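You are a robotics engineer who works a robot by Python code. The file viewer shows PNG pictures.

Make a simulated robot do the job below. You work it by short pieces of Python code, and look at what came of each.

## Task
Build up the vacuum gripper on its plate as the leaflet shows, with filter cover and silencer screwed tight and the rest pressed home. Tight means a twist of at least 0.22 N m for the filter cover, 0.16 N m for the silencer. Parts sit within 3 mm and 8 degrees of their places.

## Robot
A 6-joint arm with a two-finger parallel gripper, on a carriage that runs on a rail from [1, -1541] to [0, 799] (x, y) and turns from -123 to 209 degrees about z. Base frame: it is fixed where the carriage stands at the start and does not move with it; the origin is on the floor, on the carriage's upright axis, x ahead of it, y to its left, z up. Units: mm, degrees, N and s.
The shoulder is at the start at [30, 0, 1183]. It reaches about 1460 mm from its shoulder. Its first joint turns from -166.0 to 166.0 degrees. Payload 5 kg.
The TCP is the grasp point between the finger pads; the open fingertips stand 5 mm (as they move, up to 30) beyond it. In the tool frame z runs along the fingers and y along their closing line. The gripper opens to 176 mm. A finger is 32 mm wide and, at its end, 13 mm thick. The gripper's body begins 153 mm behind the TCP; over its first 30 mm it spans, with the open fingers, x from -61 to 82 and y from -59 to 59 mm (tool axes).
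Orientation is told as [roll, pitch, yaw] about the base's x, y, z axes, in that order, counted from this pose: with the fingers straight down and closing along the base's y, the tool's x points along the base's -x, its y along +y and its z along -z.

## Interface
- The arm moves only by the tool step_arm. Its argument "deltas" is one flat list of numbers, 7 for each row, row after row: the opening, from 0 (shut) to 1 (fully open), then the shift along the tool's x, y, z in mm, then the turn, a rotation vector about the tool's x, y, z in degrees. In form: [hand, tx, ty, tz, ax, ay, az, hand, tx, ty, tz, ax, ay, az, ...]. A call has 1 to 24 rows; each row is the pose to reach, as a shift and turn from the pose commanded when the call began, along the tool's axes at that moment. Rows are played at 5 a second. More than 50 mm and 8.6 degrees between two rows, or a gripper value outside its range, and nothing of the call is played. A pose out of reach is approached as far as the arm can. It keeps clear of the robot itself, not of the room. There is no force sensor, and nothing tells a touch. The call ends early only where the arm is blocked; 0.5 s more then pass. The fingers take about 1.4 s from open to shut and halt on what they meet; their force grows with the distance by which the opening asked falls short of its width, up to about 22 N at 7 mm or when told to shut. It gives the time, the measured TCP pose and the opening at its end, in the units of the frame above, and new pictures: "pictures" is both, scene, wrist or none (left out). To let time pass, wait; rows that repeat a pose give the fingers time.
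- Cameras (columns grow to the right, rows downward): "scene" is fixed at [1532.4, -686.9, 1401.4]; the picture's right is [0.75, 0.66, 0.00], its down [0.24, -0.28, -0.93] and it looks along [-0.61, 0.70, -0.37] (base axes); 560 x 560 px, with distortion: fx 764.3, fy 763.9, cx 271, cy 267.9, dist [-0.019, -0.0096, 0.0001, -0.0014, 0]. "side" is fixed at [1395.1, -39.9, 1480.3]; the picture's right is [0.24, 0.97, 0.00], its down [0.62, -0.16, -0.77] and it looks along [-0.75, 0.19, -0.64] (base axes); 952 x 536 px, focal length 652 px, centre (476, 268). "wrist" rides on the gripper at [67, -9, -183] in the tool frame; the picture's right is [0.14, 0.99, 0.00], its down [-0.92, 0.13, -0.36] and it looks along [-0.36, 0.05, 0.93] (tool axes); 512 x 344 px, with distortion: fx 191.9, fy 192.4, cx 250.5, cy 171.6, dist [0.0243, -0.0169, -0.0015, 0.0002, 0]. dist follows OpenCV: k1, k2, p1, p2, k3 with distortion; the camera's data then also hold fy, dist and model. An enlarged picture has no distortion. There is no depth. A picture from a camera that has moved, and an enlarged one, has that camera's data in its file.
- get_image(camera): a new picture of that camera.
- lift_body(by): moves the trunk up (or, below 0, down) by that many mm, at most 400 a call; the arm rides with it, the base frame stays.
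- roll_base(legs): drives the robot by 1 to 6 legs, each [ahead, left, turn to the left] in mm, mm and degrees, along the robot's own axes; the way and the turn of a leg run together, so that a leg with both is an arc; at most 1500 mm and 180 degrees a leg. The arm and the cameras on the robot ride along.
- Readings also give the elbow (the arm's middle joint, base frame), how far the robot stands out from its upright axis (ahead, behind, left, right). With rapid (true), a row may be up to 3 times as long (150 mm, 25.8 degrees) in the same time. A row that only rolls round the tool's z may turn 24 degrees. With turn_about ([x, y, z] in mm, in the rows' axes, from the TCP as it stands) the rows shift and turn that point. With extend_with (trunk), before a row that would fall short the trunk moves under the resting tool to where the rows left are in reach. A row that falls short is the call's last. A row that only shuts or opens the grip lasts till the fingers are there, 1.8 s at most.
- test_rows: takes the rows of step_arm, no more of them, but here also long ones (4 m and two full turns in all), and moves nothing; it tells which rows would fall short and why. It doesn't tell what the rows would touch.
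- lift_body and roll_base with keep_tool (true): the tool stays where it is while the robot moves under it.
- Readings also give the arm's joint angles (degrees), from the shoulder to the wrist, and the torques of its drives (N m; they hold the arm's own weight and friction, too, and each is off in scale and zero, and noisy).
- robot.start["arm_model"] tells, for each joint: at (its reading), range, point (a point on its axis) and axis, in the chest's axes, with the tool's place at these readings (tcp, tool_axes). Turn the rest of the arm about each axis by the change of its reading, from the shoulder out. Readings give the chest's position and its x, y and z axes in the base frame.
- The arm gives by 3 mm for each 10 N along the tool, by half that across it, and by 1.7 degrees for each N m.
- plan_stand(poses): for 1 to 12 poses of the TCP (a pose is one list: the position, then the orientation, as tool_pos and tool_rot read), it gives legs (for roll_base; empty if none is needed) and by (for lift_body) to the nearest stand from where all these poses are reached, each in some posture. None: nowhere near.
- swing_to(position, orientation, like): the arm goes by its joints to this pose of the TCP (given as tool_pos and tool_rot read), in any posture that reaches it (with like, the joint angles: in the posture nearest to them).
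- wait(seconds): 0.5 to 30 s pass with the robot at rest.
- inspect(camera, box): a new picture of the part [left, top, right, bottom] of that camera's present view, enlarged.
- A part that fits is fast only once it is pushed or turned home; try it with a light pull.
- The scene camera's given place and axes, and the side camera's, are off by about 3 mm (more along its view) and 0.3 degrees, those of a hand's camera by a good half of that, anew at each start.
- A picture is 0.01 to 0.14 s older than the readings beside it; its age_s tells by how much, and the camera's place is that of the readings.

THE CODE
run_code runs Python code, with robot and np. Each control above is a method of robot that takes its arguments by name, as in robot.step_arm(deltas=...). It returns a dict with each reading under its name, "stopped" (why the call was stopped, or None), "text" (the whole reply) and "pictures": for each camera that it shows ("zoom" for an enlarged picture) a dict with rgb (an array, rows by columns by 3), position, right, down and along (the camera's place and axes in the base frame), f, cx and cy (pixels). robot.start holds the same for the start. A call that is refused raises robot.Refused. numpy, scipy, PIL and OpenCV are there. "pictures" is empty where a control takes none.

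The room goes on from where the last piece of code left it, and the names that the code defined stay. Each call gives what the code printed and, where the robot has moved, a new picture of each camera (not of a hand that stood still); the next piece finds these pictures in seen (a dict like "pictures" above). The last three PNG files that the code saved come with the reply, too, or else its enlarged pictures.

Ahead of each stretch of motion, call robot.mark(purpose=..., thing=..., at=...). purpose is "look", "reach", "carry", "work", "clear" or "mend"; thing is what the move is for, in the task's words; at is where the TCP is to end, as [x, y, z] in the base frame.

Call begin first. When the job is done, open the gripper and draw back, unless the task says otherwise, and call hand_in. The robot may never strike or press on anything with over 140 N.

Request:
begin()

```text
The code runs in /workdir/runs/start0.
clock: 0.0
tool_pos: [738.1, -164.6, 1018.9]
tool_rot: [0.0, 0.0, -0.1]
grip_width: 176.1
joint angles: [13.1, 34.1, 0.0, 107.8, 0.0, 38.0, -13.1]
joint torques: [-0.12, -58.27, -7.53, -15.84, 0.4, 0.54, 0.82]
elbow: [421.1, -91.7, 1696.8]
trunk travel left (down, up): [-150.0, 200.0]
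robot x, y, heading: [2.0, 1.2, 0.1]
stands out: [804.0, 247.0, 1029.0, 1771.0]
chest position: [-0.2, -0.3, 1183.3]
chest axes: [[1.0, 0.0, 0.0], [0.0, 1.0, 0.0], [0.0, 0.0, 1.0]]
at 0 s; pictures: scene, wrist, side
```

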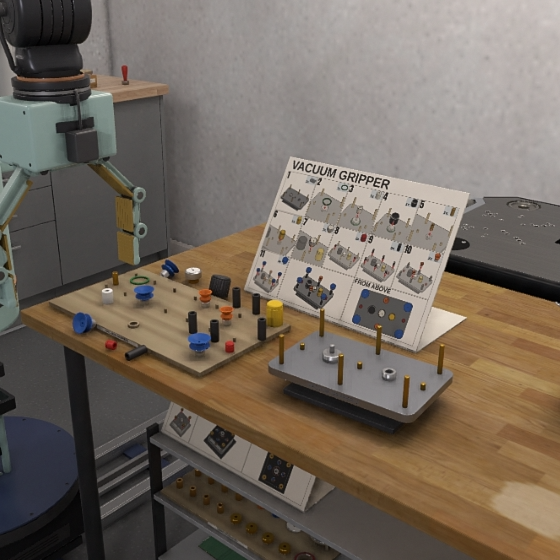

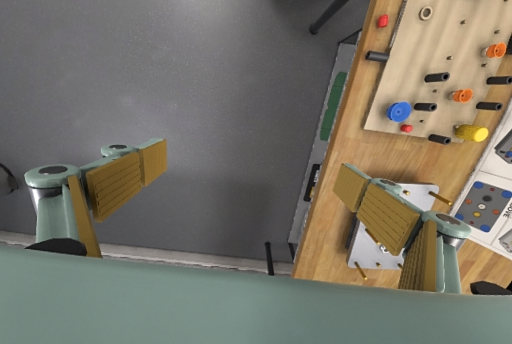

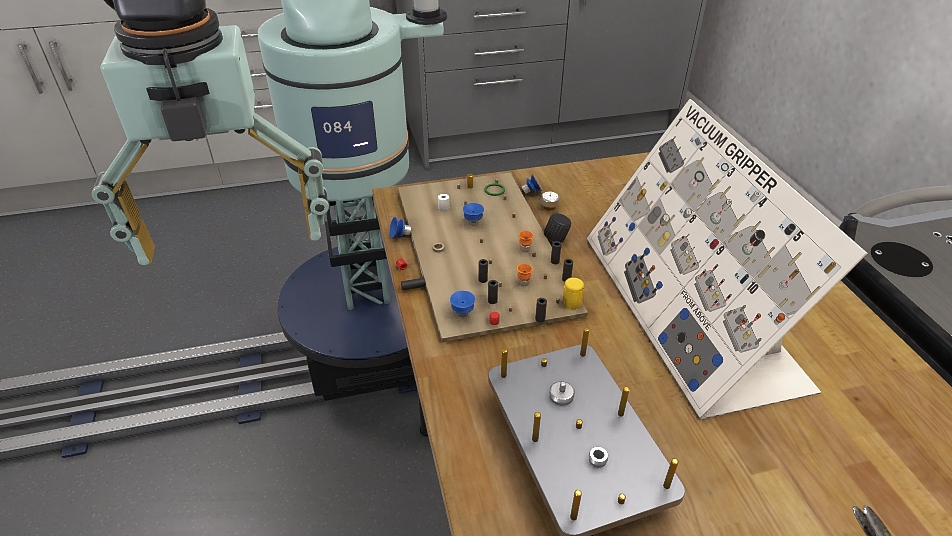

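```python
import numpy as np, cv2
from PIL import Image
print(robot.start.keys())
print(robot.start['arm_model'])
for k,v in robot.start['pictures'].items():
    print(k,{a:b for a,b in v.items() if a!='rgb'})
def zoom(cam,box,name=None):
    r=robot.inspect(camera=cam,box=box)
    p=r['pictures']['zoom']
    if name: Image.fromarray(p['rgb']).save(name)
    return p
p=zoom('scene',[240,150,480,360],'a.png'); print(p['rgb'].shape,{a:b for a,b in p.items() if a!='rgb'})
p=zoom('side',[580,90,880,420],'b.png'); print(p['rgb'].shape)
p=zoom('side',[370,150,610,350],'c.png')
```

```text
dict_keys(['stopped', 'text', 'clock', 'tool_pos', 'tool_rot', 'grip_width', 'joint angles', 'joint torques', 'elbow', 'trunk travel left (down, up)', 'robot x, y, heading', 'stands out', 'chest position', 'chest axes', 'pictures', 'arm_model'])
{'at': [13.09, 34.15, 0.0, 107.83, 0.0, 38.02, -13.09], 'range': [[-164.0, 164.0], [-84.0, 118.0], [0.0, 0.0], [2.0, 147.0], [-164.0, 164.0], [-115.0, 115.0], [-172.0, 172.0]], 'point': [[30.0, 0.0, -178.0], [30.0, 0.0, 0.0], [136.6, -24.8, 161.3], [421.5, -91.0, 512.3], [546.3, -120.0, 421.5], [738.2, -164.6, 169.5], [738.2, -164.6, 99.5]], 'axis': [[0.0, 0.0, -1.0], [0.2264, 0.974, 0.0], [0.0, 0.0, 0.0], [0.2264, 0.974, 0.0], [0.5999, -0.1394, -0.7878], [0.2263, 0.974, 0.0], [0.0, 0.0, -1.0]], 'slides': [False, False, False, False, False, False, False], 'tcp': [738.2, -164.6, -163.5], 'tool_axes': [[-1.0, -0.0001, 0.0], [-0.0001, 1.0, 0.0], [0.0, 0.0, -1.0]]}
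scene {'position': array([1532.4, -686.9, 1401.4]), 'right': array([0.752 , 0.6592, 0.    ]), 'down': array([ 0.2441, -0.2785, -0.9289]), 'along': array([-0.6123,  0.6985, -0.3703]), 'f': 764.3, 'cx': 271.0, 'cy': 267.9, 'fy': 763.9, 'dist': array([-0.019 , -0.0096,  0.0001, -0.0014,  0.    ]), 'model': 'radial', 'age_s': 0.048}
wrist {'position': array([ 671. , -173.3, 1202.6]), 'right': array([-1.377e-01,  9.905e-01,  7.000e-04]), 'down': array([0.9235, 0.1281, 0.3616]), 'along': array([ 0.358 ,  0.0505, -0.9323]), 'f': 191.9, 'cx': 250.5, 'cy': 171.6, 'fy': 192.4, 'dist': array([ 0.0243, -0.0169, -0.0015,  0.0002,  0.    ]), 'model': 'radial', 'age_s': 0.051}
side {'position': array([1395.1,  -39.9, 1480.3]), 'right': array([0.2433, 0.97  , 0.    ]), 'down': array([ 0.6183, -0.1551, -0.7705]), 'along': array([-0.7474,  0.1874, -0.6374]), 'f': 652.1, 'cx': 476.0, 'cy': 268.0, 'age_s': 0.024}
(560, 560, 3) {'position': array([1532.4, -686.9, 1401.4]), 'right': array([0.752 , 0.6592, 0.    ]), 'down': array([ 0.2441, -0.2785, -0.9289]), 'along': array([-0.6123,  0.6985, -0.3703]), 'f': 1777.8, 'cx': 72.1, 'cy': 310.1, 'age_s': 0.048}
(536, 952, 3)
at 0 s; pictures: a.png, b.png, c.png
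```

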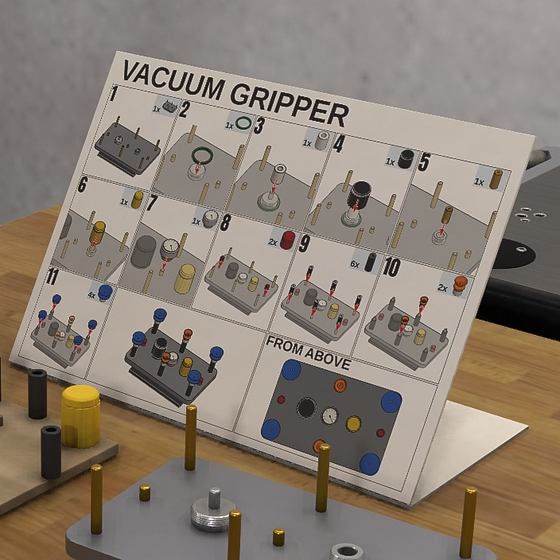

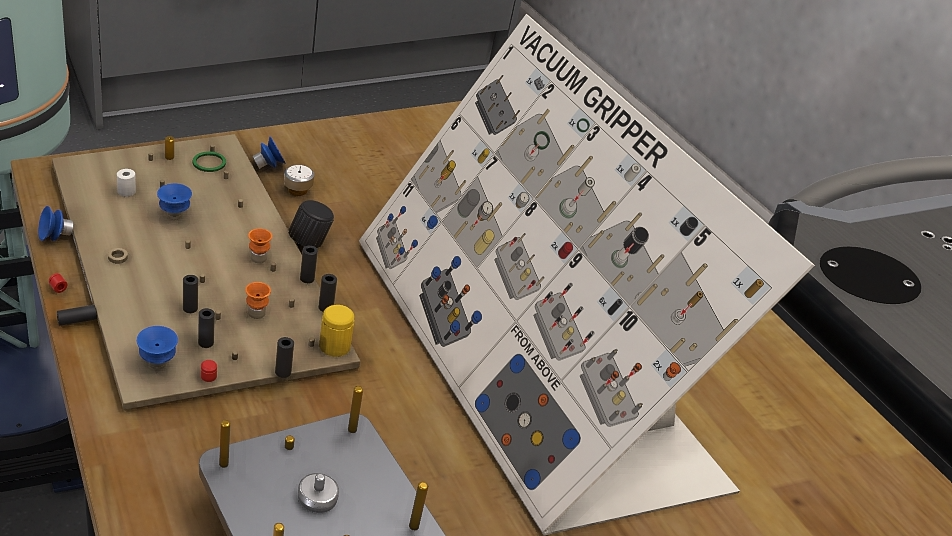

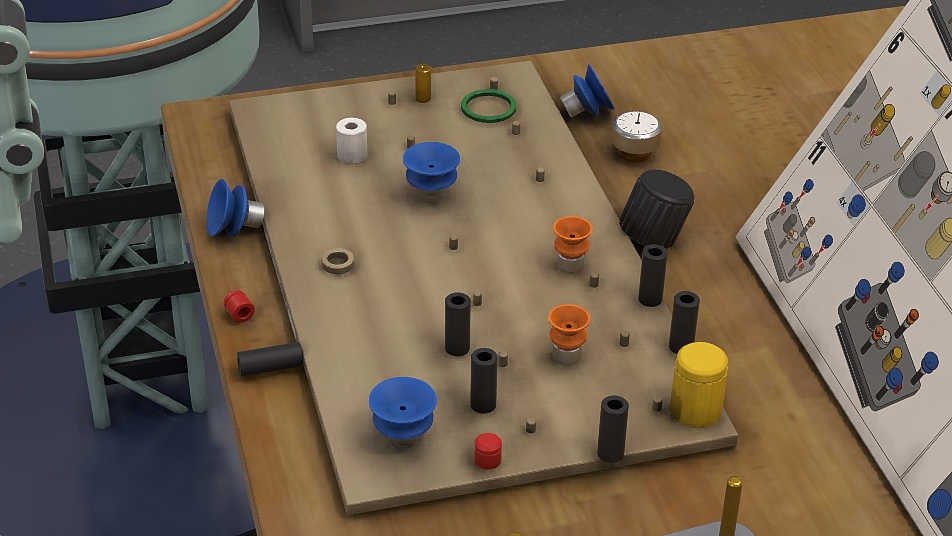

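```python
p=zoom('scene',[270,170,370,260],'a.png')
p=zoom('scene',[360,180,460,280],'b.png')
p=zoom('scene',[250,210,350,310],'c.png')
```

```text
at 0 s; pictures: a.png, b.png, c.png
```

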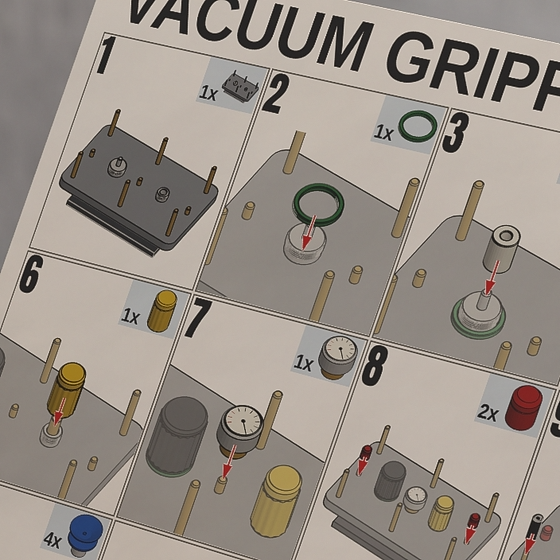

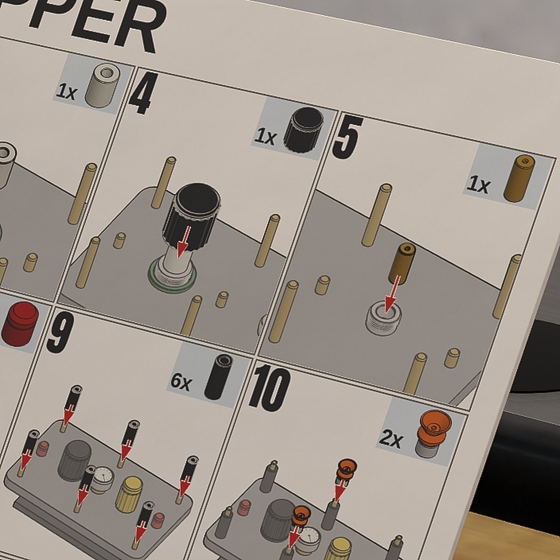

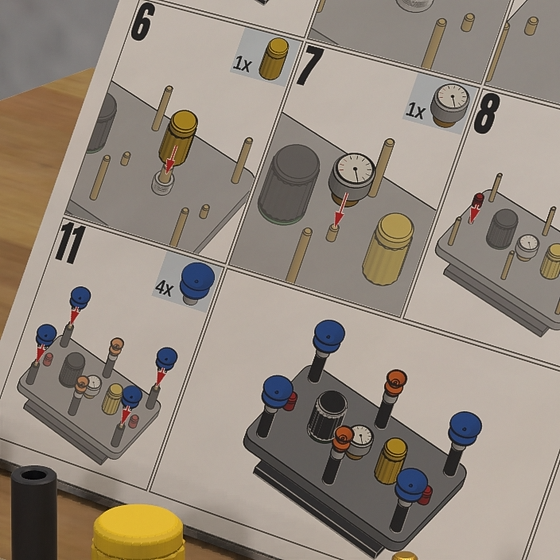

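```python
p=zoom('scene',[340,245,440,345],'a.png')
p=zoom('scene',[260,295,460,435],'b.png')
p=zoom('side',[470,320,700,536],'c.png')
```

```text
at 0 s; pictures: a.png, b.png, c.png
```

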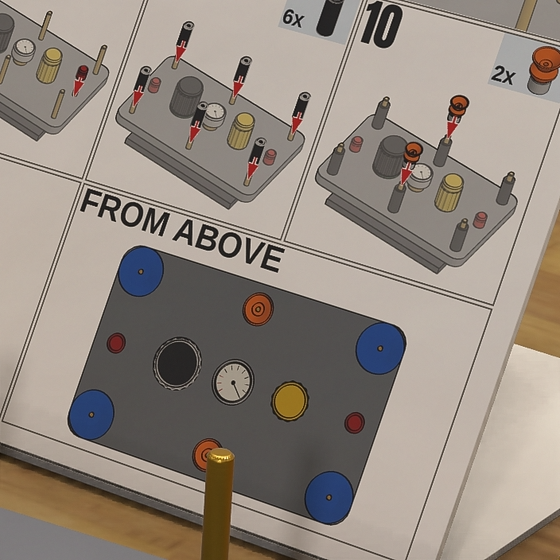

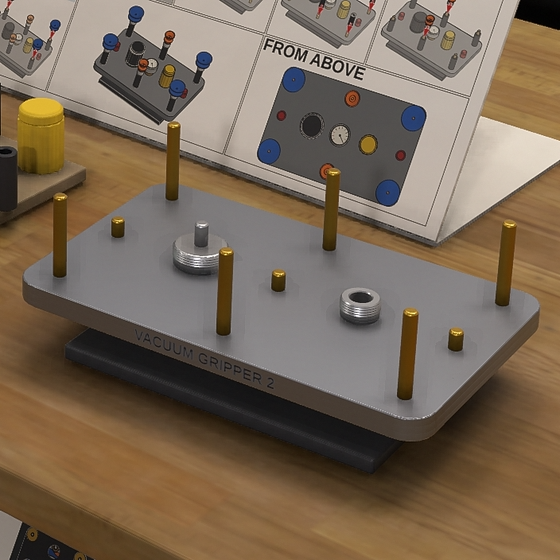

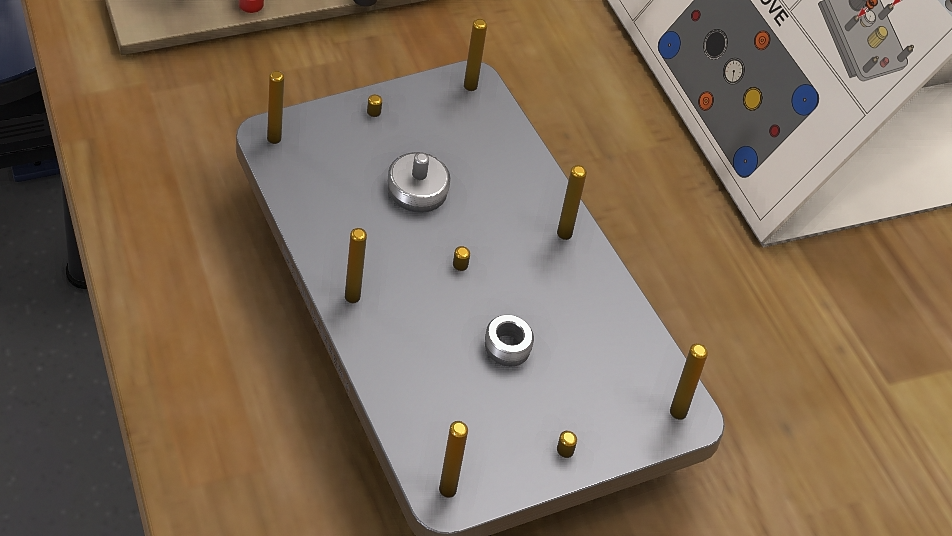

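```python
p=zoom('scene',[60,245,190,375],'a.png')
p=zoom('scene',[150,245,290,385],'b.png')
p=zoom('side',[470,165,600,250],'c.png')
```

```text
at 0 s; pictures: a.png, b.png, c.png
```

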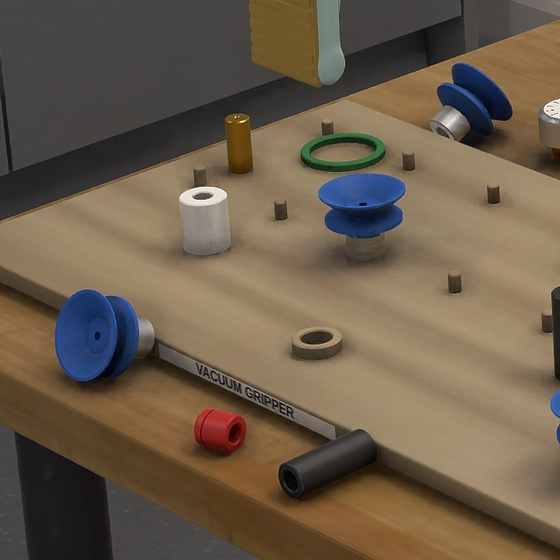

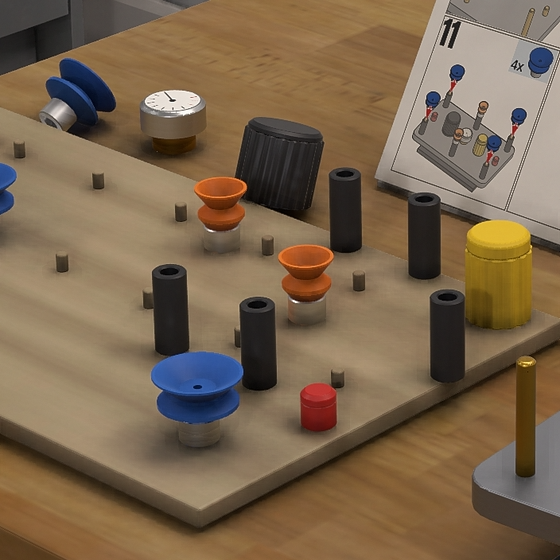

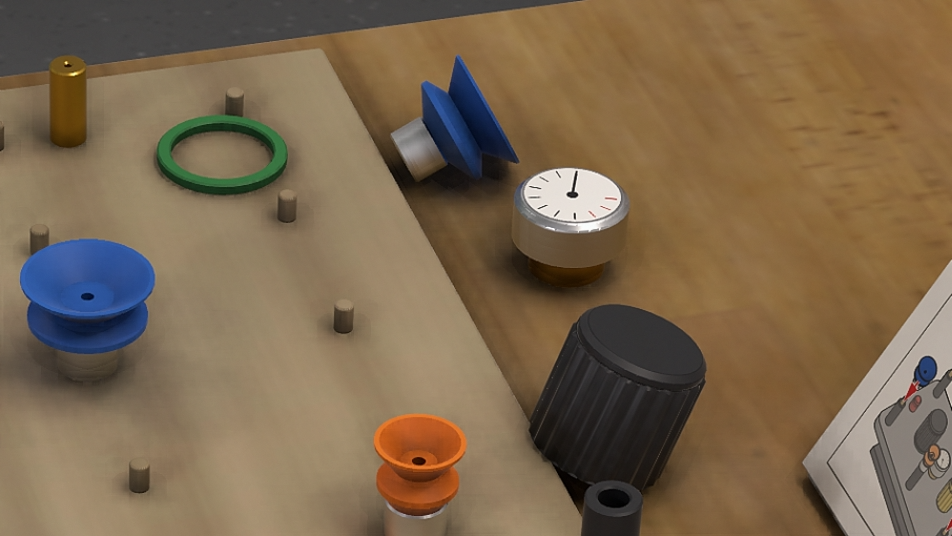

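```python
p=zoom('side',[375,205,525,305],'a.png')
p=zoom('side',[440,240,600,335],'b.png')
p=zoom('wrist',[350,0,512,160],'c.png')
```

```text
at 0 s; pictures: a.png, b.png, c.png
```

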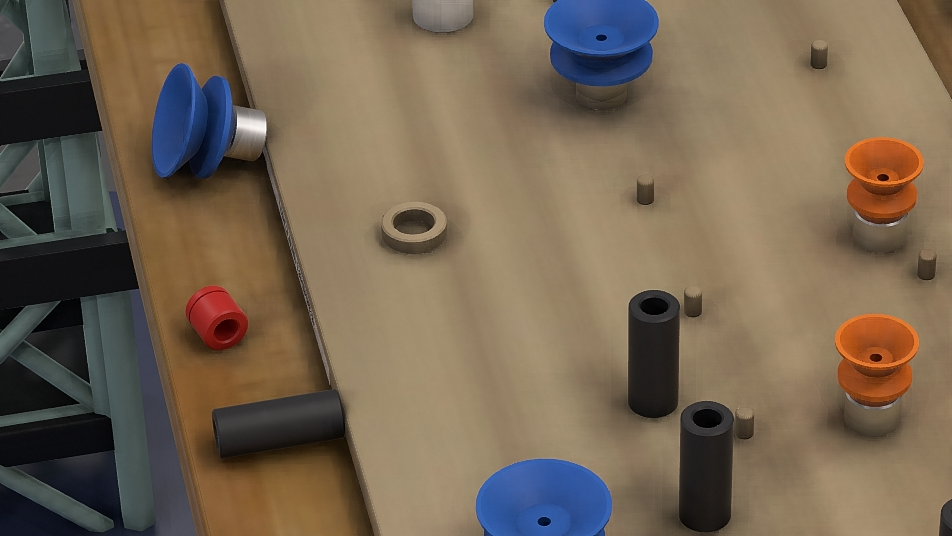

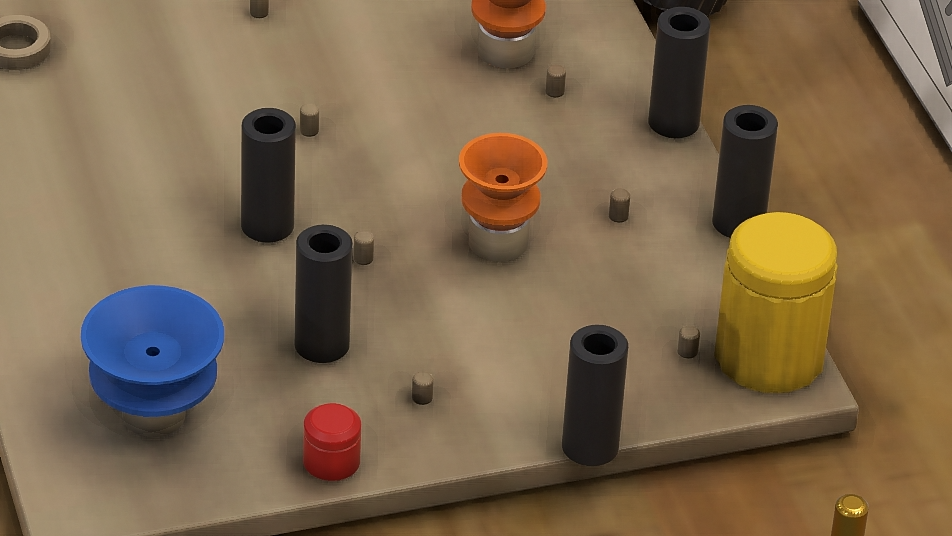

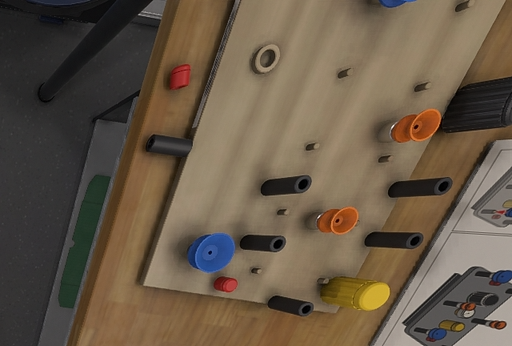

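```python
from scipy.spatial.transform import Rotation as Rot
from scipy.optimize import least_squares
np.set_printoptions(precision=2,suppress=True,linewidth=160)
def camR(c):
    M=np.array([c['right'],c['down'],c['along']],float)
    U,S,Vt=np.linalg.svd(M); return U@Vt
def proj(c,P):
    P=np.asarray(P,float); q=(P-c['position'])@camR(c).T
    x=q[...,0]/q[...,2]; y=q[...,1]/q[...,2]
    if 'dist' in c and c['dist'] is not None:
        k1,k2,p1,p2,k3=c['dist']; r2=x*x+y*y; s=1+k1*r2+k2*r2**2+k3*r2**3
        x,y=x*s+2*p1*x*y+p2*(r2+2*x*x), y*s+p1*(r2+2*y*y)+2*p2*x*y
    return np.stack([c['f']*x+c['cx'],c.get('fy',c['f'])*y+c['cy']],-1)
def ray(c,px):
    px=np.asarray(px,float)
    if 'dist' in c and c['dist'] is not None:
        K=np.array([[c['f'],0,c['cx']],[0,c.get('fy',c['f']),c['cy']],[0,0,1]])
        x,y=cv2.undistortPoints(px.reshape(1,1,2),K,np.array(c['dist'],float)).ravel()
    else:
        x=(px[0]-c['cx'])/c['f']; y=(px[1]-c['cy'])/c.get('fy',c['f'])
    d=camR(c).T@np.array([x,y,1.]); return d/np.linalg.norm(d)
def tri(obs):
    A=np.zeros((3,3)); b=np.zeros(3); L=[]
    for c,px in obs:
        d=ray(c,px); M=np.eye(3)-np.outer(d,d); A+=M; b+=M@c['position']; L.append((M,c['position']))
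    P=np.linalg.solve(A,b)
    return P,[round(float(np.linalg.norm(M@(P-o))),2) for M,o in L]
def onz(c,px,z):
    d=ray(c,px); return c['position']+d*(z-c['position'][2])/d[2]
C0=robot.start['pictures']
s1=zoom('scene',[260,295,460,435]); d1=zoom('side',[470,320,700,536])
pts={'postA':((60,196),(276,75)),'postB':((174,124),(479,23)),'postC':((226,250),(358,233)),'postD':((334,171),(578,171)),'postE':((410,312),(458,427)),'postF':((509,225),(699,350)),
'pin1':((118,220),(374,99)),'pinG':((278,273),(462,251)),'pin2':((456,332),(568,437)),'boss1pin':((202,225),(421,158)),'boss2':((360,298),(510,333)),
'baseA':((60,273),(274,139)),'baseF':((502,302),(679,413)),'baseE':((405,396),(448,491)),'baseB':((172,197),(471,86))}
for k,(a,b) in pts.items(): print(k,*tri([(s1,a),(d1,b)]))
s2=zoom('scene',[60,245,190,375]); s3=zoom('scene',[150,245,290,385]); d2=zoom('side',[370,150,610,350])
pts={'brass':(s2,(237,117),(423,68)),'white':(s2,(203,196),(351,126)),'ring':(s2,(343,149),(488,104)),'tanring':(s2,(317,337),(338,258)),'blue1':(s2,(362,189),(431,155)),
'gauge':(s3,(172,100),(637,123)),'cover':(s3,(286,127),(664,186)),'or1':(s3,(220,187),(573,226)),'or2':(s3,(306,255),(569,315)),'yellow':(s3,(499,232),(702,356)),
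'sp1':(s3,(169,270),(457,299)),'sp2':(s3,(257,303),(484,355)),'sp3':(s3,(447,296),(614,403)),'sp4':(s3,(424,198),(686,299)),'sp5':(s3,(345,174),(654,251)),'red1':(s3,(318,391),(488,441)),'blue2':(s3,(197,371),(403,398)),
'traycorner':(s3,(200,513),(349,505)),'traycornerb':(s3,(200,527),(350,514)),'red2':(s2,(220,430),(239,306)),'sp6':(s2,(327,463),(269,360))}
for k,(s,a,b) in pts.items(): print(k,*tri([(s,a),(d2,b)]))
```

```text
postA [831.64 139.2  853.92] [1.28, 1.28]
postB [822.33 256.86 854.99] [1.34, 1.34]
postC [940.91 148.69 854.49] [1.03, 1.03]
postD [932.05 265.89 855.64] [1.11, 1.11]
postE [1049.53  158.31  853.79] [0.42, 0.42]
postF [1039.64  276.68  853.73] [0.56, 0.56]
pin1 [826.8  198.08 814.22] [1.1, 1.1]
pinG [935.09 208.23 813.85] [0.87, 0.87]
pin2 [1044.55  217.51  814.09] [0.41, 0.41]
boss1pin [884.47 203.39 828.78] [0.95, 0.95]
boss2 [986.96 212.64 815.26] [0.79, 0.79]
baseA [832.46 139.08 804.59] [1.65, 1.65]
baseF [1040.64  275.88  805.74] [1.03, 1.03]
baseE [1050.77  158.11  804.41] [0.75, 0.75]
baseB [822.04 257.74 804.82] [1.68, 1.68]
brass [299.41 221.9  792.66] [2.84, 2.84]
white [359.99 154.26 790.14] [2.42, 2.42]
ring [324.05 266.08 768.93] [2.46, 2.46]
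tanring [483.97 118.76 770.2 ] [2.21, 2.21]
blue1 [421.33 198.35 797.53] [1.64, 1.64]
gauge [392.63 359.17 781.03] [2.7, 2.7]
cover [498.1  340.56 800.13] [2.12, 2.12]
or1 [522.77 269.   797.14] [1.89, 1.89]
or2 [611.49 238.6  798.15] [1.46, 1.46]
yellow [680.02 298.05 810.12] [1.62, 1.62]
sp1 [588.06 173.46 805.72] [1.87, 1.87]
sp2 [642.79 175.75 805.61] [1.79, 1.79]
sp3 [702.35 236.62 806.2 ] [1.55, 1.55]
sp4 [622.81 309.37 806.65] [2.23, 2.23]
sp5 [572.1  306.88 805.98] [1.78, 1.78]
red1 [689.9  165.72 781.46] [1.78, 1.78]
blue2 [659.05 122.69 797.36] [1.77, 1.77]
traycorner [702.63  80.54 762.  ] [1.27, 1.27]
traycornerb [702.39  80.78 754.81] [1.63, 1.63]
red2 [505.59  48.16 759.83] [1.97, 1.97]
sp6 [563.98  57.82 760.69] [2.24, 2.24]
at 0 s; pictures: 019_zoom.png, 020_zoom.png, 021_zoom.png
```

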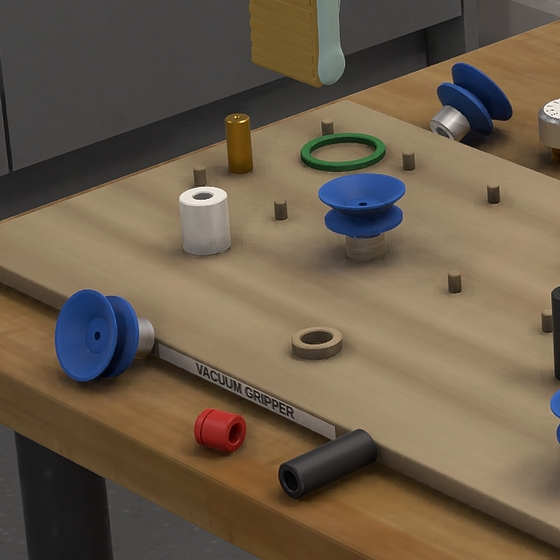

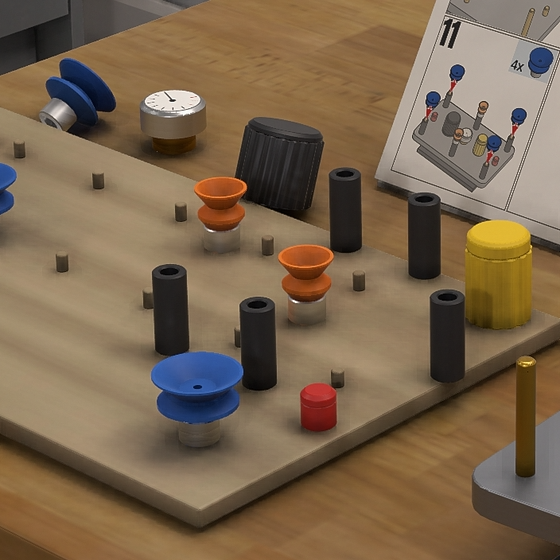

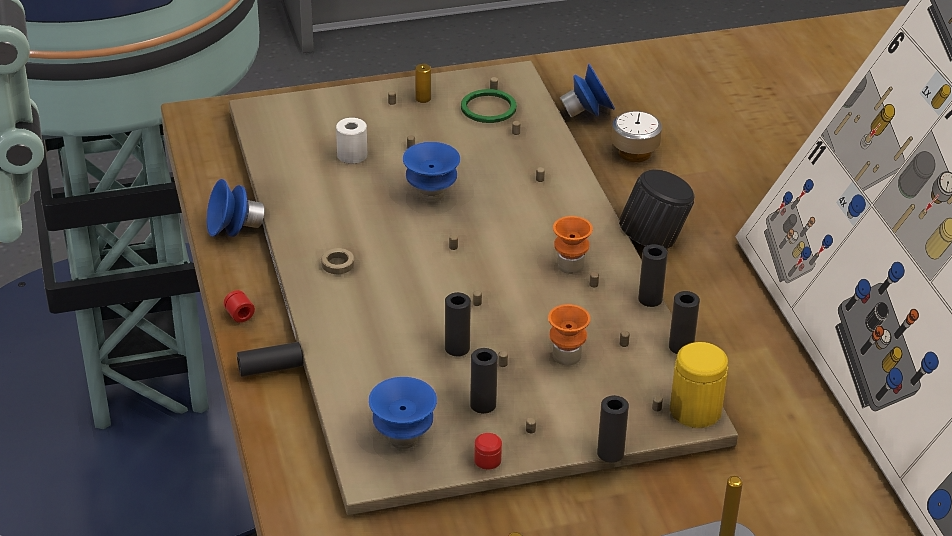

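```python
p=zoom('side',[60,10,360,280],'a.png')
p=zoom('scene',[0,70,200,270],'b.png')
p=zoom('wrist',[0,100,512,344],'c.png')
print(robot.start['text'])
```

```text
clock: 0.0
tool_pos: [738.1, -164.6, 1018.9]
tool_rot: [0.0, 0.0, -0.1]
grip_width: 176.1
joint angles: [13.1, 34.1, 0.0, 107.8, 0.0, 38.0, -13.1]
joint torques: [-0.12, -58.27, -7.53, -15.84, 0.4, 0.54, 0.82]
elbow: [421.1, -91.7, 1696.8]
trunk travel left (down, up): [-150.0, 200.0]
robot x, y, heading: [2.0, 1.2, 0.1]
stands out: [804.0, 247.0, 1029.0, 1771.0]
chest position: [-0.2, -0.3, 1183.3]
chest axes: [[1.0, 0.0, 0.0], [0.0, 1.0, 0.0], [0.0, 0.0, 1.0]]
at 0 s; pictures: a.png, b.png, c.png
```

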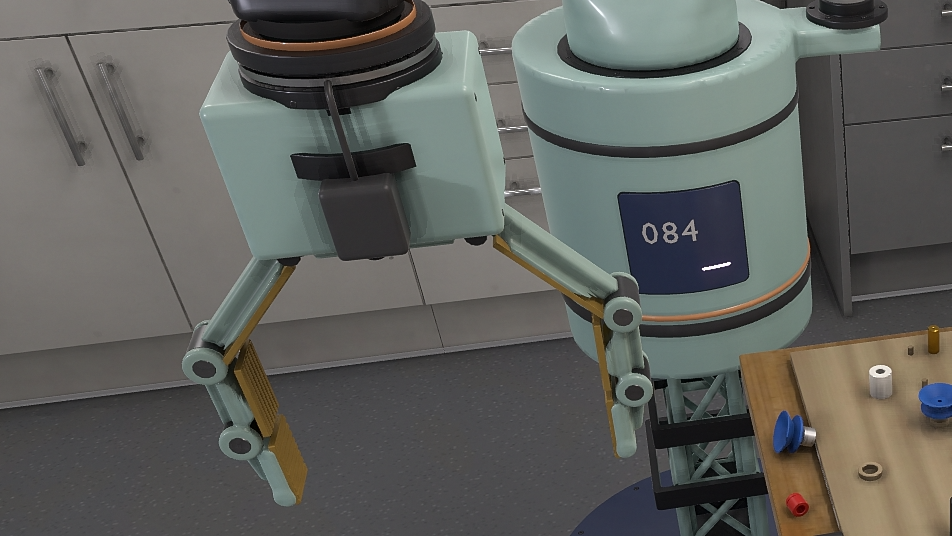

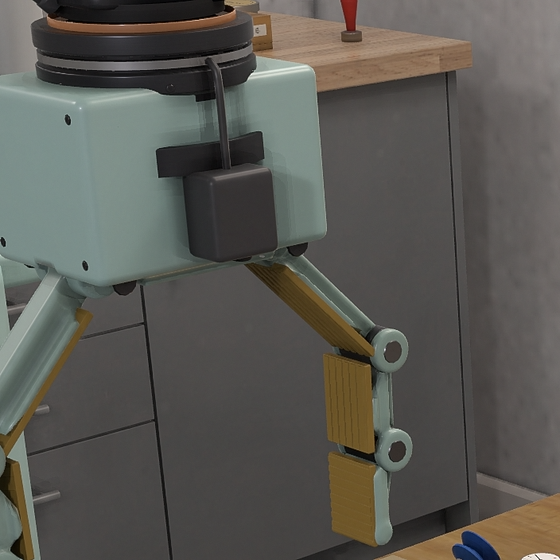

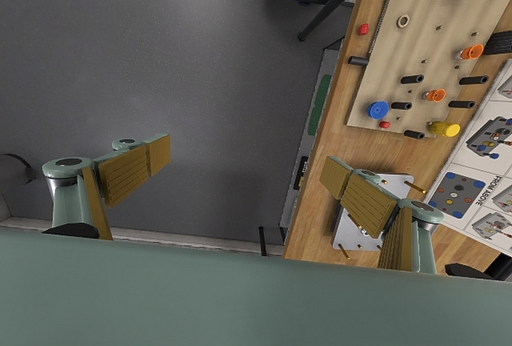

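```python
lib = r'''
import numpy as np, cv2
from PIL import Image
from scipy.spatial.transform import Rotation as Rot
from scipy.optimize import least_squares
from scipy.ndimage import map_coordinates, gaussian_filter
SZ={'scene':(560,560),'side':(952,536),'wrist':(512,344)}
CAL={k:np.zeros(6) for k in SZ}   # rotvec (deg, cam axes), shift (mm, cam axes)
def corr(c,cal):
    R=camR(c); d=dict(c)
    d['position']=c['position']+R.T@cal[3:]
    R2=Rot.from_rotvec(np.radians(cal[:3])).as_matrix()@R
    d['right'],d['down'],d['along']=R2
    return d
def cal(c): return corr(c,CAL[c['name']])
def nowcam(name):
    if name!='wrist': c=dict(C0[name])
    else: c=dict(robot.get_image(camera='wrist')['pictures']['wrist'])
    c['name']=name; return c
def view(name,P,z=6.0,base=None):
    c=base or nowcam(name); W,H=SZ[name]
    u,v=proj(cal(c),P); w,h=W/z,H/z
    u=float(np.clip(u,w/2,W-w/2)); v=float(np.clip(v,h/2,H-h/2))
    p=dict(robot.inspect(camera=name,box=[u-w/2,v-h/2,u+w/2,v+h/2])['pictures']['zoom']); p['name']=name
    return p
def crop(c,P,mm,out=400,pts=None,gain=1.0,mm2=None):
    cc=cal(c); u,v=proj(cc,P); s=cc['f']/((np.asarray(P)-cc['position'])@cc['along'])
    k=out/(mm*s); oh=out if mm2 is None else int(out*mm2/mm)
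    M=np.array([[k,0,out/2-k*u],[0,k,oh/2-k*v]])
    im=cv2.warpAffine(c['rgb'],M,(out,oh),flags=cv2.INTER_CUBIC)
    if gain!=1: im=(255*(im/255.)**(1/gain)).astype(np.uint8)
    if pts is not None:
        for Q,col in pts:
            Q=np.asarray(Q,float)
            if len(Q)==0: continue
            q=proj(cc,Q) if Q.shape[-1]==3 else Q
            for a in q.reshape(-1,2):
                x,y=M@[a[0],a[1],1]; cv2.circle(im,(int(round(x*16)),int(round(y*16))),10,col,-1,cv2.LINE_AA,4)
    d=dict(c); d['rgb']=im; d['f']=c['f']*k; d['cx']=k*c['cx']+M[0,2]; d['cy']=k*c['cy']+M[1,2]
    if 'fy' in c: d['fy']=c['fy']*k
    return d
def sheet(cs,name='a.png',cols=3):
    ims=[c['rgb'] if isinstance(c,dict) else c for c in cs]
    h=max(i.shape[0] for i in ims); w=max(i.shape[1] for i in ims); rows=-(-len(ims)//cols)
    S=np.zeros((rows*h,min(cols,len(ims))*w,3),np.uint8)
    for i,m in enumerate(ims): S[i//cols*h:i//cols*h+m.shape[0],i%cols*w:i%cols*w+m.shape[1]]=m
    Image.fromarray(S).save(name)
'''
exec(lib)
G0={'brass':(299.4,221.9,779),'white':(360,154.3,777),'ring':(324,266,767),'blue1':(421.3,198.4,782),'gauge':(392.6,359.2,769),'cover':(498,335,780),'or1':(522.8,269,782),'or2':(611.5,238.6,782),'yellow':(680,298,787),
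'sp1':(588,173.5,785),'sp2':(642.8,175.8,785),'sp3':(702.4,236.6,785),'sp4':(622.8,309.4,785),'sp5':(572,307,785),'red1':(690,165.7,773),'blue2':(659,122.7,782),'red2':(505.6,48.2,760),'sp6':(564,57.8,761),'tanring':(484,118.8,767)}
G0['blue3']=tuple(tri([(s2,(100,335)),(d2,(228,208))])[0]); G0['blue4']=tuple(tri([(s2,(472,100)),(d2,(590,94))])[0]); print(G0['blue3'],G0['blue4'])
V0={k:[view('scene',P),view('side',P)] for k,P in G0.items()}
ks=['brass','white','ring']
sheet([crop(V0[k][j],G0[k],60,420) for j in (0,1) for k in ks],'a.png')
ks=['blue1','gauge','or2']
sheet([crop(V0[k][j],G0[k],60,420) for j in (0,1) for k in ks],'b.png')
ks=['cover','yellow','red1']
sheet([crop(V0[k][j],G0[k],70,420,gain=1.5) for j in (0,1) for k in ks],'c.png')
print(V0['ring'][0]['f'],V0['ring'][1]['f'])
```

```text
(np.float64(412.17396260132017), np.float64(56.30057551695561), np.float64(771.2639040153838)) (np.float64(336.9122160412551), np.float64(341.41852143269585), np.float64(775.1481105844526))
4576.4 3911.6
at 0 s; pictures: a.png, b.png, c.png
```

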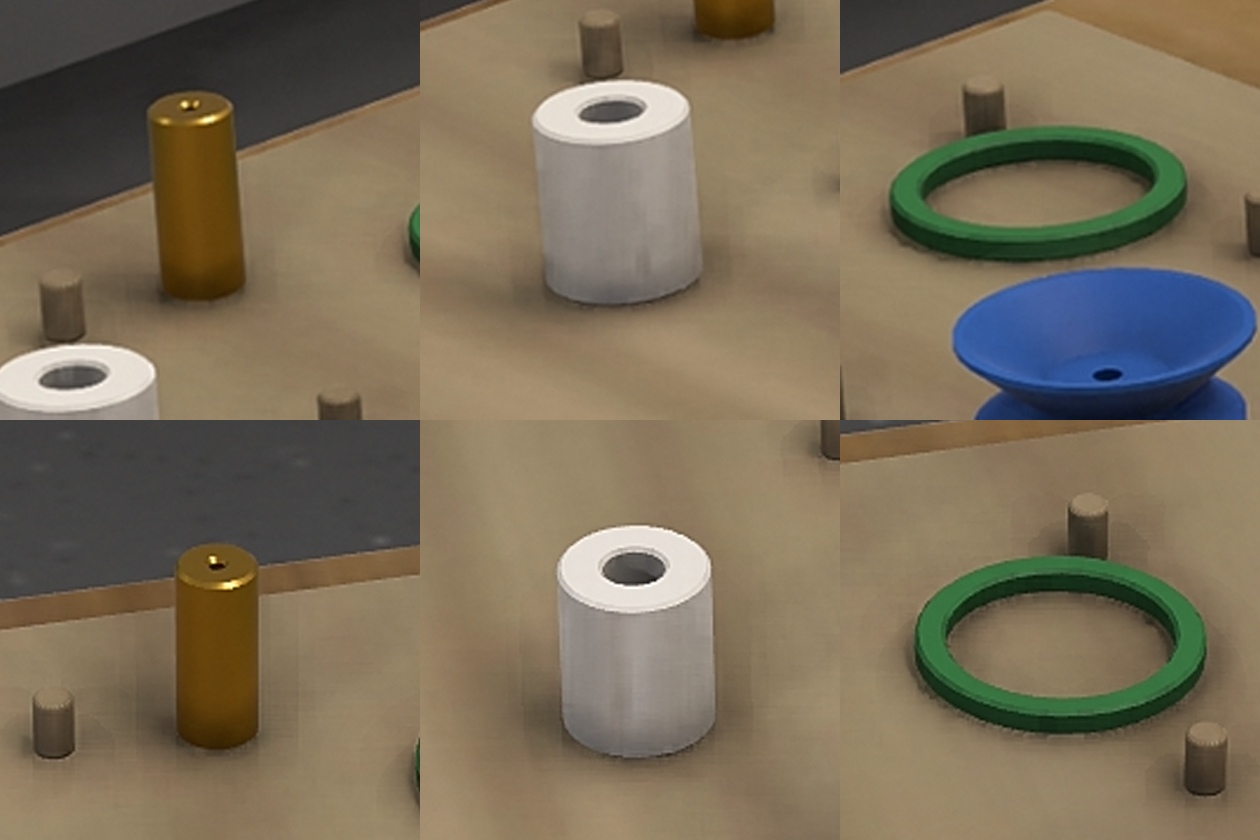

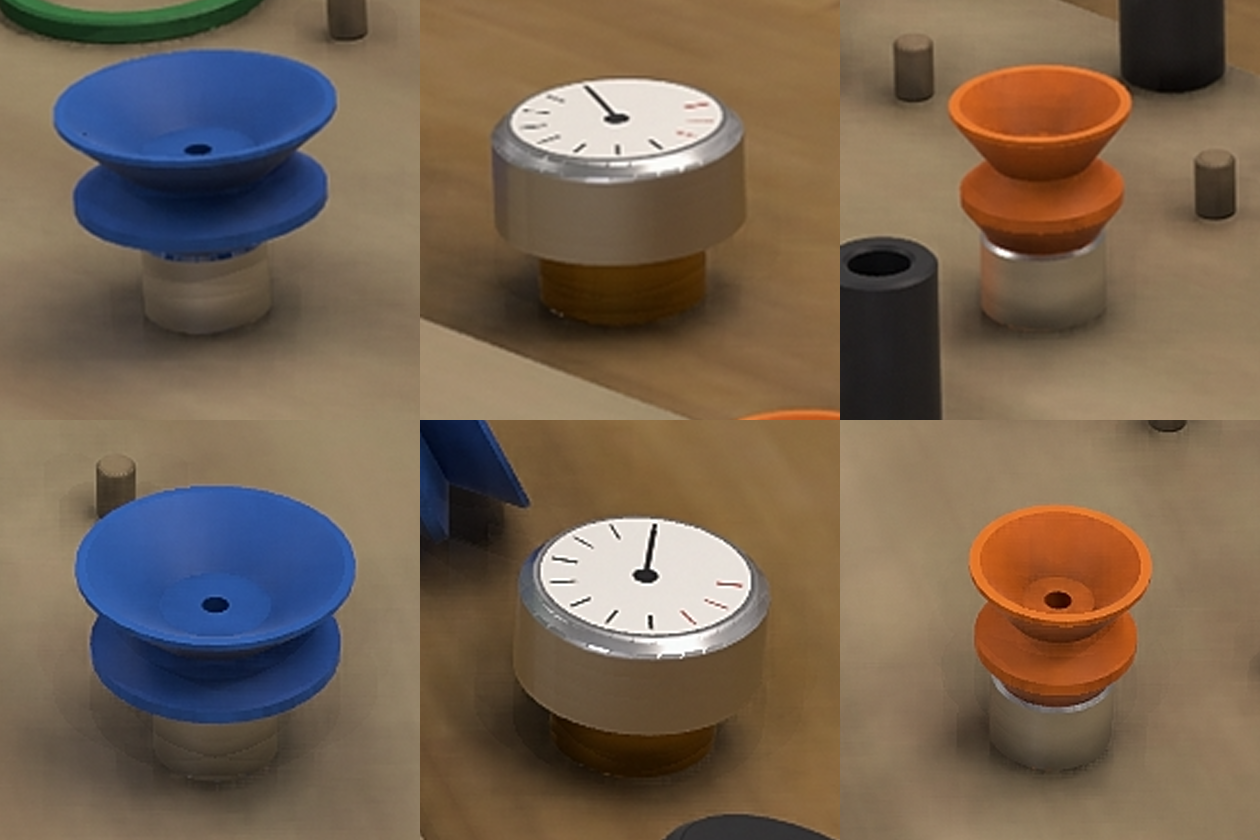

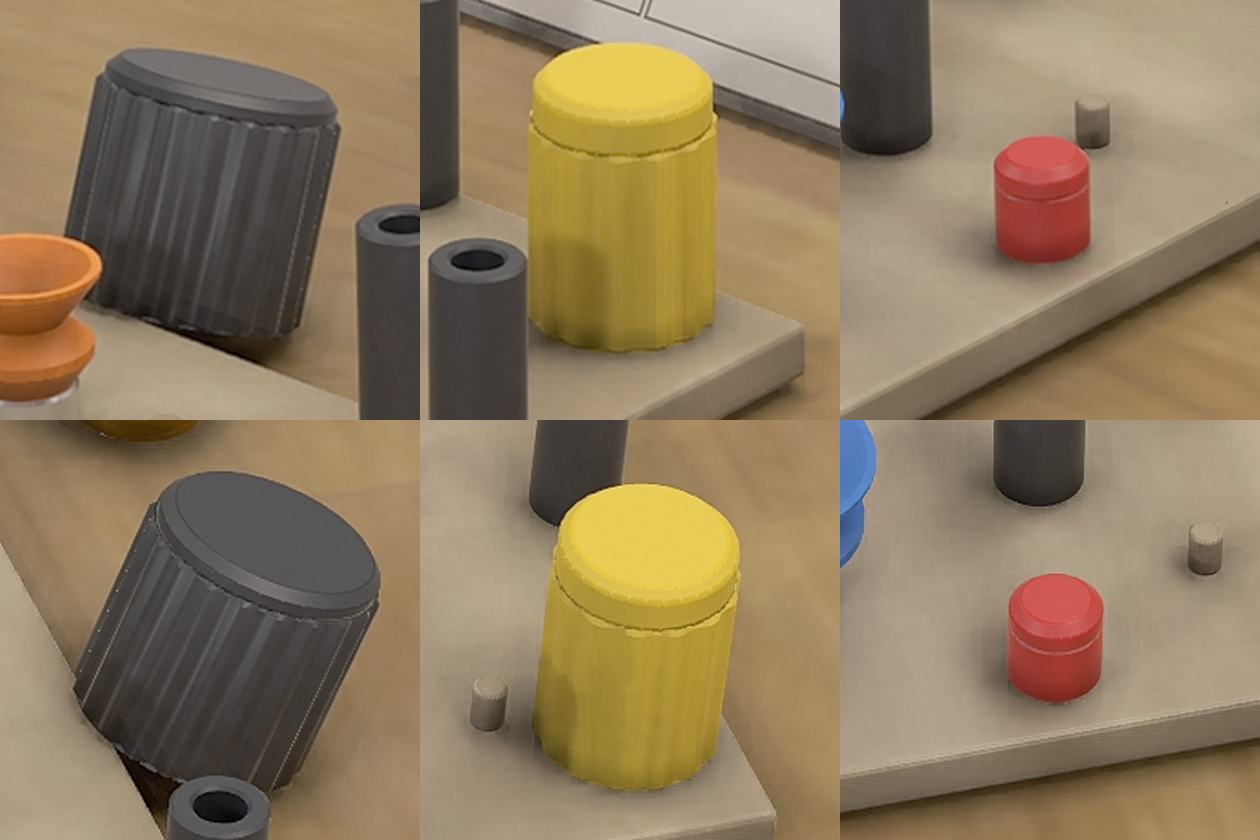

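```python
lib2=r'''
from matplotlib.path import Path as _MP
'''
lib2=r'''
def unit(v): v=np.asarray(v,float); return v/np.linalg.norm(v)
def frame(a):
    a=unit(a); t=np.array([1.,0,0]) if abs(a[0])<0.8 else np.array([0,1.,0])
    e1=unit(t-a*(t@a)); return e1,np.cross(a,e1),a
def inpoly(poly,r,h):
    ins=np.zeros(r.shape,bool); n=len(poly)
    for i in range(n):
        r1,h1=poly[i]; r2,h2=poly[(i+1)%n]
        if h1==h2: continue
        ins^=((h1>h)!=(h2>h))&(r<(r2-r1)*(h-h1)/(h2-h1)+r1)
    return ins
def mpoints(prof,P,a,campos,spec):
    # spec rows: (type, index, param): 0 circle at angle, 1 silhouette (index, t, side)
    prof=np.asarray(prof,float); e1,e2,a=frame(a)
    ty=spec[:,0]; i=spec[:,1].astype(int); t=spec[:,2]; sd=spec[:,3]
    j=np.minimum(i+1,len(prof)-1)
    v=campos-P; vx,vy,vz=v@e1,v@e2,v@a; rho=np.hypot(vx,vy); ph=np.arctan2(vy,vx)
    dr=prof[j,0]-prof[i,0]; dh=prof[j,1]-prof[i,1]
    r=np.where(ty==0,prof[i,0],prof[i,0]+t*dr); h=np.where(ty==0,prof[i,1],prof[i,1]+t*dh)
    cs=(r+dr/np.where(abs(dh)<1e-6,1e-6,dh)*(vz-h))/rho
    ok=(ty==0)|(abs(cs)<0.98)
    th=np.where(ty==0,t,ph+sd*np.arccos(np.clip(cs,-1,1)))
    er=np.cos(th)[:,None]*e1+np.sin(th)[:,None]*e2; et=np.cross(a,er)
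    X=P+r[:,None]*er+h[:,None]*a
    T=np.where((ty==0)[:,None],et,dr[:,None]*er+dh[:,None]*a); T/=np.linalg.norm(T,axis=1,keepdims=True)+1e-9
    return X,T,ok
def mspec(m,prof):
    S=[]
    for i in m['circ']:
        n=int(np.clip(prof[i][0]*6,24,72))
        S+=[(0,i,t,0) for t in np.arange(n)*2*np.pi/n]
    for i in m['sil']:
        L=np.hypot(prof[i+1][0]-prof[i][0],prof[i+1][1]-prof[i][1]); n=max(2,int(L/0.8))
        S+=[(1,i,t,s) for t in (np.arange(n)+.5)/n for s in (-1,1)]
    return np.array(S,float)
def occl_rev(prof,P,a,X,campos,start=0.6,far=70):
    D=campos-X; D/=np.linalg.norm(D,axis=1,keepdims=True)
    s=np.arange(start,far,0.5); Q=X[:,None]+D[:,None]*s[None,:,None]-P
    h=Q@a; r=np.sqrt(np.maximum((Q**2).sum(-1)-h*h,0)); pr=[tuple(p) for p in prof]
    return (inpoly(pr,r+0.1,h)&inpoly(pr,np.maximum(r-0.1,1e-3),h)&inpoly(pr,r+1e-3,h+0.05)&inpoly(pr,r+1e-3,h-0.05)).any(1)
def prep(c,gamma=0.6):
    if '_g' not in c:
        im=(c['rgb'].astype(np.float32)/255)**gamma*255
        c['_g']=cv2.GaussianBlur(im,(0,0),0.7)
    return c['_g']
def search(c,p,n,rng):
    g=prep(c); s=np.arange(-rng-1,rng+1.01,0.25)
    Q=p[:,None]+n[:,None]*s[None,:,None]; t=np.stack([-n[:,1],n[:,0]],1)
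    acc=0
    for o in (-1.2,0,1.2):
        q=(Q+o*t[:,None]).astype(np.float32)
        acc=acc+np.stack([map_coordinates(g[...,k],[q[...,1],q[...,0]],order=1,mode='nearest') for k in range(3)],-1)/3
    G=np.linalg.norm(acc[:,6:]-acc[:,:-6],axis=-1)/1.5; ss=s[3:-3]
    pk=np.zeros_like(G,bool); pk[:,1:-1]=(G[:,1:-1]>=G[:,2:])&(G[:,1:-1]>G[:,:-2])
    sc=np.where(pk,np.minimum(G,25)*np.exp(-0.5*(ss/(rng*0.6))**2),0); k=sc.argmax(1); I=np.arange(len(p))
    km=np.clip(k,1,G.shape[1]-2); a,b,d=G[I,km-1],G[I,km],G[I,km+1]
    off=np.clip(0.5*(a-d)/np.where(abs(a-2*b+d)<1e-9,-1e-9,a-2*b+d),-.5,.5)*0.25
    H,W=g.shape[:2]; inside=(p[:,0]>2)&(p[:,0]<W-3)&(p[:,1]>2)&(p[:,1]<H-3)
    return ss[km]+off,np.where((sc[I,k]>0)&inside,G[I,k],0)
def fit(m,views,P0,a0=(0,0,1),free_axis=False,dims=(),offs=False,rngs=(1.6,1.0,0.6,0.45),occ=None,fixz=False,prior=None,gmin=2.5,off0=None):
    P0=np.array(P0,float); e1,e2,a0=frame(a0); cams=[cal(v) for v in views]; d0=dict(m['d'])
    nv=len(views); nd=len(dims)
    def un(x):
        P=P0+x[:3]; a=unit(a0+np.radians(x[3])*e1+np.radians(x[4])*e2); d=dict(d0)
        for k,n in enumerate(dims): d[n]=d0[n]+x[5+k]
        return P,a,d,x[5+nd:].reshape(nv,2)
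    x=np.zeros(5+nd+2*nv)
    if off0 is not None: x[5+nd:]=np.ravel(off0)
    pw=np.r_[[100 if offs else 0.02]*3,[0.02 if free_axis else 100]*2,[0.05]*nd,[0.001 if offs else 100]*(2*nv)]
    if fixz: pw[2]=100
    if prior is not None: pw[:5]=prior
    spec=mspec(m,m['prof'](d0))
    for rg in rngs:
        P,a,d,of=un(x); prof=m['prof'](d); D=[]
        for v,c,o in zip(views,cams,of):
            X,T,ok=mpoints(prof,P,a,c['position'],spec)
            ok&=~occl_rev(prof,P,a,X,c['position'])
            if occ is not None: ok&=~occ(X,c['position'])
            sp=spec[ok]; X=X[ok]; T=T[ok]
            s=c['f']/((P-c['position'])@c['along'])
            if len(sp)==0: D.append((sp,np.zeros((0,2)),np.zeros((0,2)),np.zeros(0),s)); continue
            p=proj(c,X)+o*s; tt=proj(c,X+0.1*T)+o*s-p; tt/=np.linalg.norm(tt,axis=1,keepdims=True)+1e-12; n=np.stack([-tt[:,1],tt[:,0]],1)
            e,G=search(v,p,n,max(rg*s,1.5)); k=G>gmin
            D.append((sp[k],(p+n*e[:,None])[k],n[k],np.minimum(G[k]/12,1),s))
        def res(x,raw=False):
            P,a,d,of=un(x); prof=m['prof'](d); R=[]
            for (sp,q,n,w,s),c,o in zip(D,cams,of):
                if len(sp)==0: R.append(np.zeros(0)); continue
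                X,_,_=mpoints(prof,P,a,c['position'],sp); r=((proj(c,X)+o*s-q)*n).sum(1)/s
                if raw: R.append(r); continue
                f=rg*0.3; R.append(w*np.sign(r)*f*np.sqrt(np.log1p((r/f)**2)))
            return R if raw else np.concatenate(R+[pw*x])
        x=least_squares(res,x,method='lm',max_nfev=400).x
    P,a,d,of=un(x); R=res(x,True); prof=m['prof'](d); out={'P':P,'a':a,'d':d,'off':of,'views':views,'m':m}
    out['q']=[(len(r),round(float(np.median(abs(r))),2) if len(r) else None) for r in R]
    out['px']=[proj(c,P)+o*dd[4] for c,o,dd in zip(cams,of,D)]
    out['draw']=[]; out['D']=D
    for c,o,dd in zip(cams,of,D):
        X,T,ok=mpoints(prof,P,a,c['position'],spec); ok&=~occl_rev(prof,P,a,X,c['position'])
        if occ is not None: ok&=~occ(X,c['position'])
        out['draw'].append(proj(c,X[ok])+o*dd[4])
    return out
def show(r,mm=60,out=360,gain=1.3,hc=None):
    pr=np.array(r['m']['prof'](r['d'])); h=(pr[:,1].max()+pr[:,1].min())/2 if hc is None else hc
    return [crop(v,r['P']+h*r['a'],mm,out,[(d,(255,0,255))],gain) for v,d in zip(r['views'],r['draw'])]
def coarse(m,v,P,a=(0,0,1),R=5.0,occ=None):
    # image shift (mm) that best lays the outline on the edges
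    c=cal(v); P=np.array(P,float); a=unit(a); prof=m['prof'](m['d']); spec=mspec(m,prof)
    X,T,ok=mpoints(prof,P,a,c['position'],spec); ok&=~occl_rev(prof,P,a,X,c['position'])
    if occ is not None: ok&=~occ(X,c['position'])
    X=X[ok];T=T[ok]; s=c['f']/((P-c['position'])@c['along']); p=proj(c,X); tt=proj(c,X+.1*T)-p; tt/=np.linalg.norm(tt,axis=1,keepdims=True)
    g=cv2.GaussianBlur(prep(v),(0,0),1.0); gx=cv2.Sobel(g,cv2.CV_32F,1,0)/8; gy=cv2.Sobel(g,cv2.CV_32F,0,1)/8
    k=int(R*s); o=np.stack(np.meshgrid(np.arange(-k,k+1),np.arange(-k,k+1)),-1).reshape(-1,2)
    q=np.round(p[None]+o[:,None]).astype(int); qx=q[...,0].clip(0,g.shape[1]-1); qy=q[...,1].clip(0,g.shape[0]-1)
    sc=np.minimum(np.linalg.norm(-gx[qy,qx]*tt[None,:,1,None]+gy[qy,qx]*tt[None,:,0,None],axis=-1),10).mean(1)
    return o[sc.argmax()]/s
def tube(R,r,H,c=0.5):
    return {'d':dict(R=R,r=r,H=H,c=c),'prof':lambda d:[(d['r'],0),(d['R']-d['c'],0),(d['R'],d['c']),(d['R'],d['H']-d['c']),(d['R']-d['c'],d['H']),(d['r'],d['H'])],'circ':[2,4,5],'sil':[2]}
'''
exec(lib2)
PL={'postA':(831.6,139.2,830),'postB':(822.3,256.9,830),'postC':(940.9,148.7,830),'postD':(932,265.9,830),'postE':(1049.5,158.3,830),'postF':(1039.6,276.7,830),'pin1':(826.8,198,810),'pinG':(935,208.2,810),'pin2':(1044.5,217.5,810),'boss1':(884.5,203.4,815),'boss2':(987,212.6,812)}
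for k,P in PL.items(): V0[k]=[view('scene',P),view('side',P)]; G0[k]=P
sheet([crop(V0[k][j],G0[k],mm,420) for j in (0,1) for k,mm in (('boss1',42),('boss2',42),('postE',60))],'a.png')
sheet([crop(V0[k][j],G0[k],mm,420,gain=1.3) for j in (0,1) for k,mm in (('blue3',60),('blue4',60),('red2',30))],'b.png')
sheet([crop(V0[k][j],G0[k],mm,420,gain=1.3) for j in (0,1) for k,mm in (('sp6',60),('sp2',60),('pinG',20))],'c.png')
```

```text
at 0 s; pictures: a.png, b.png, c.png
```

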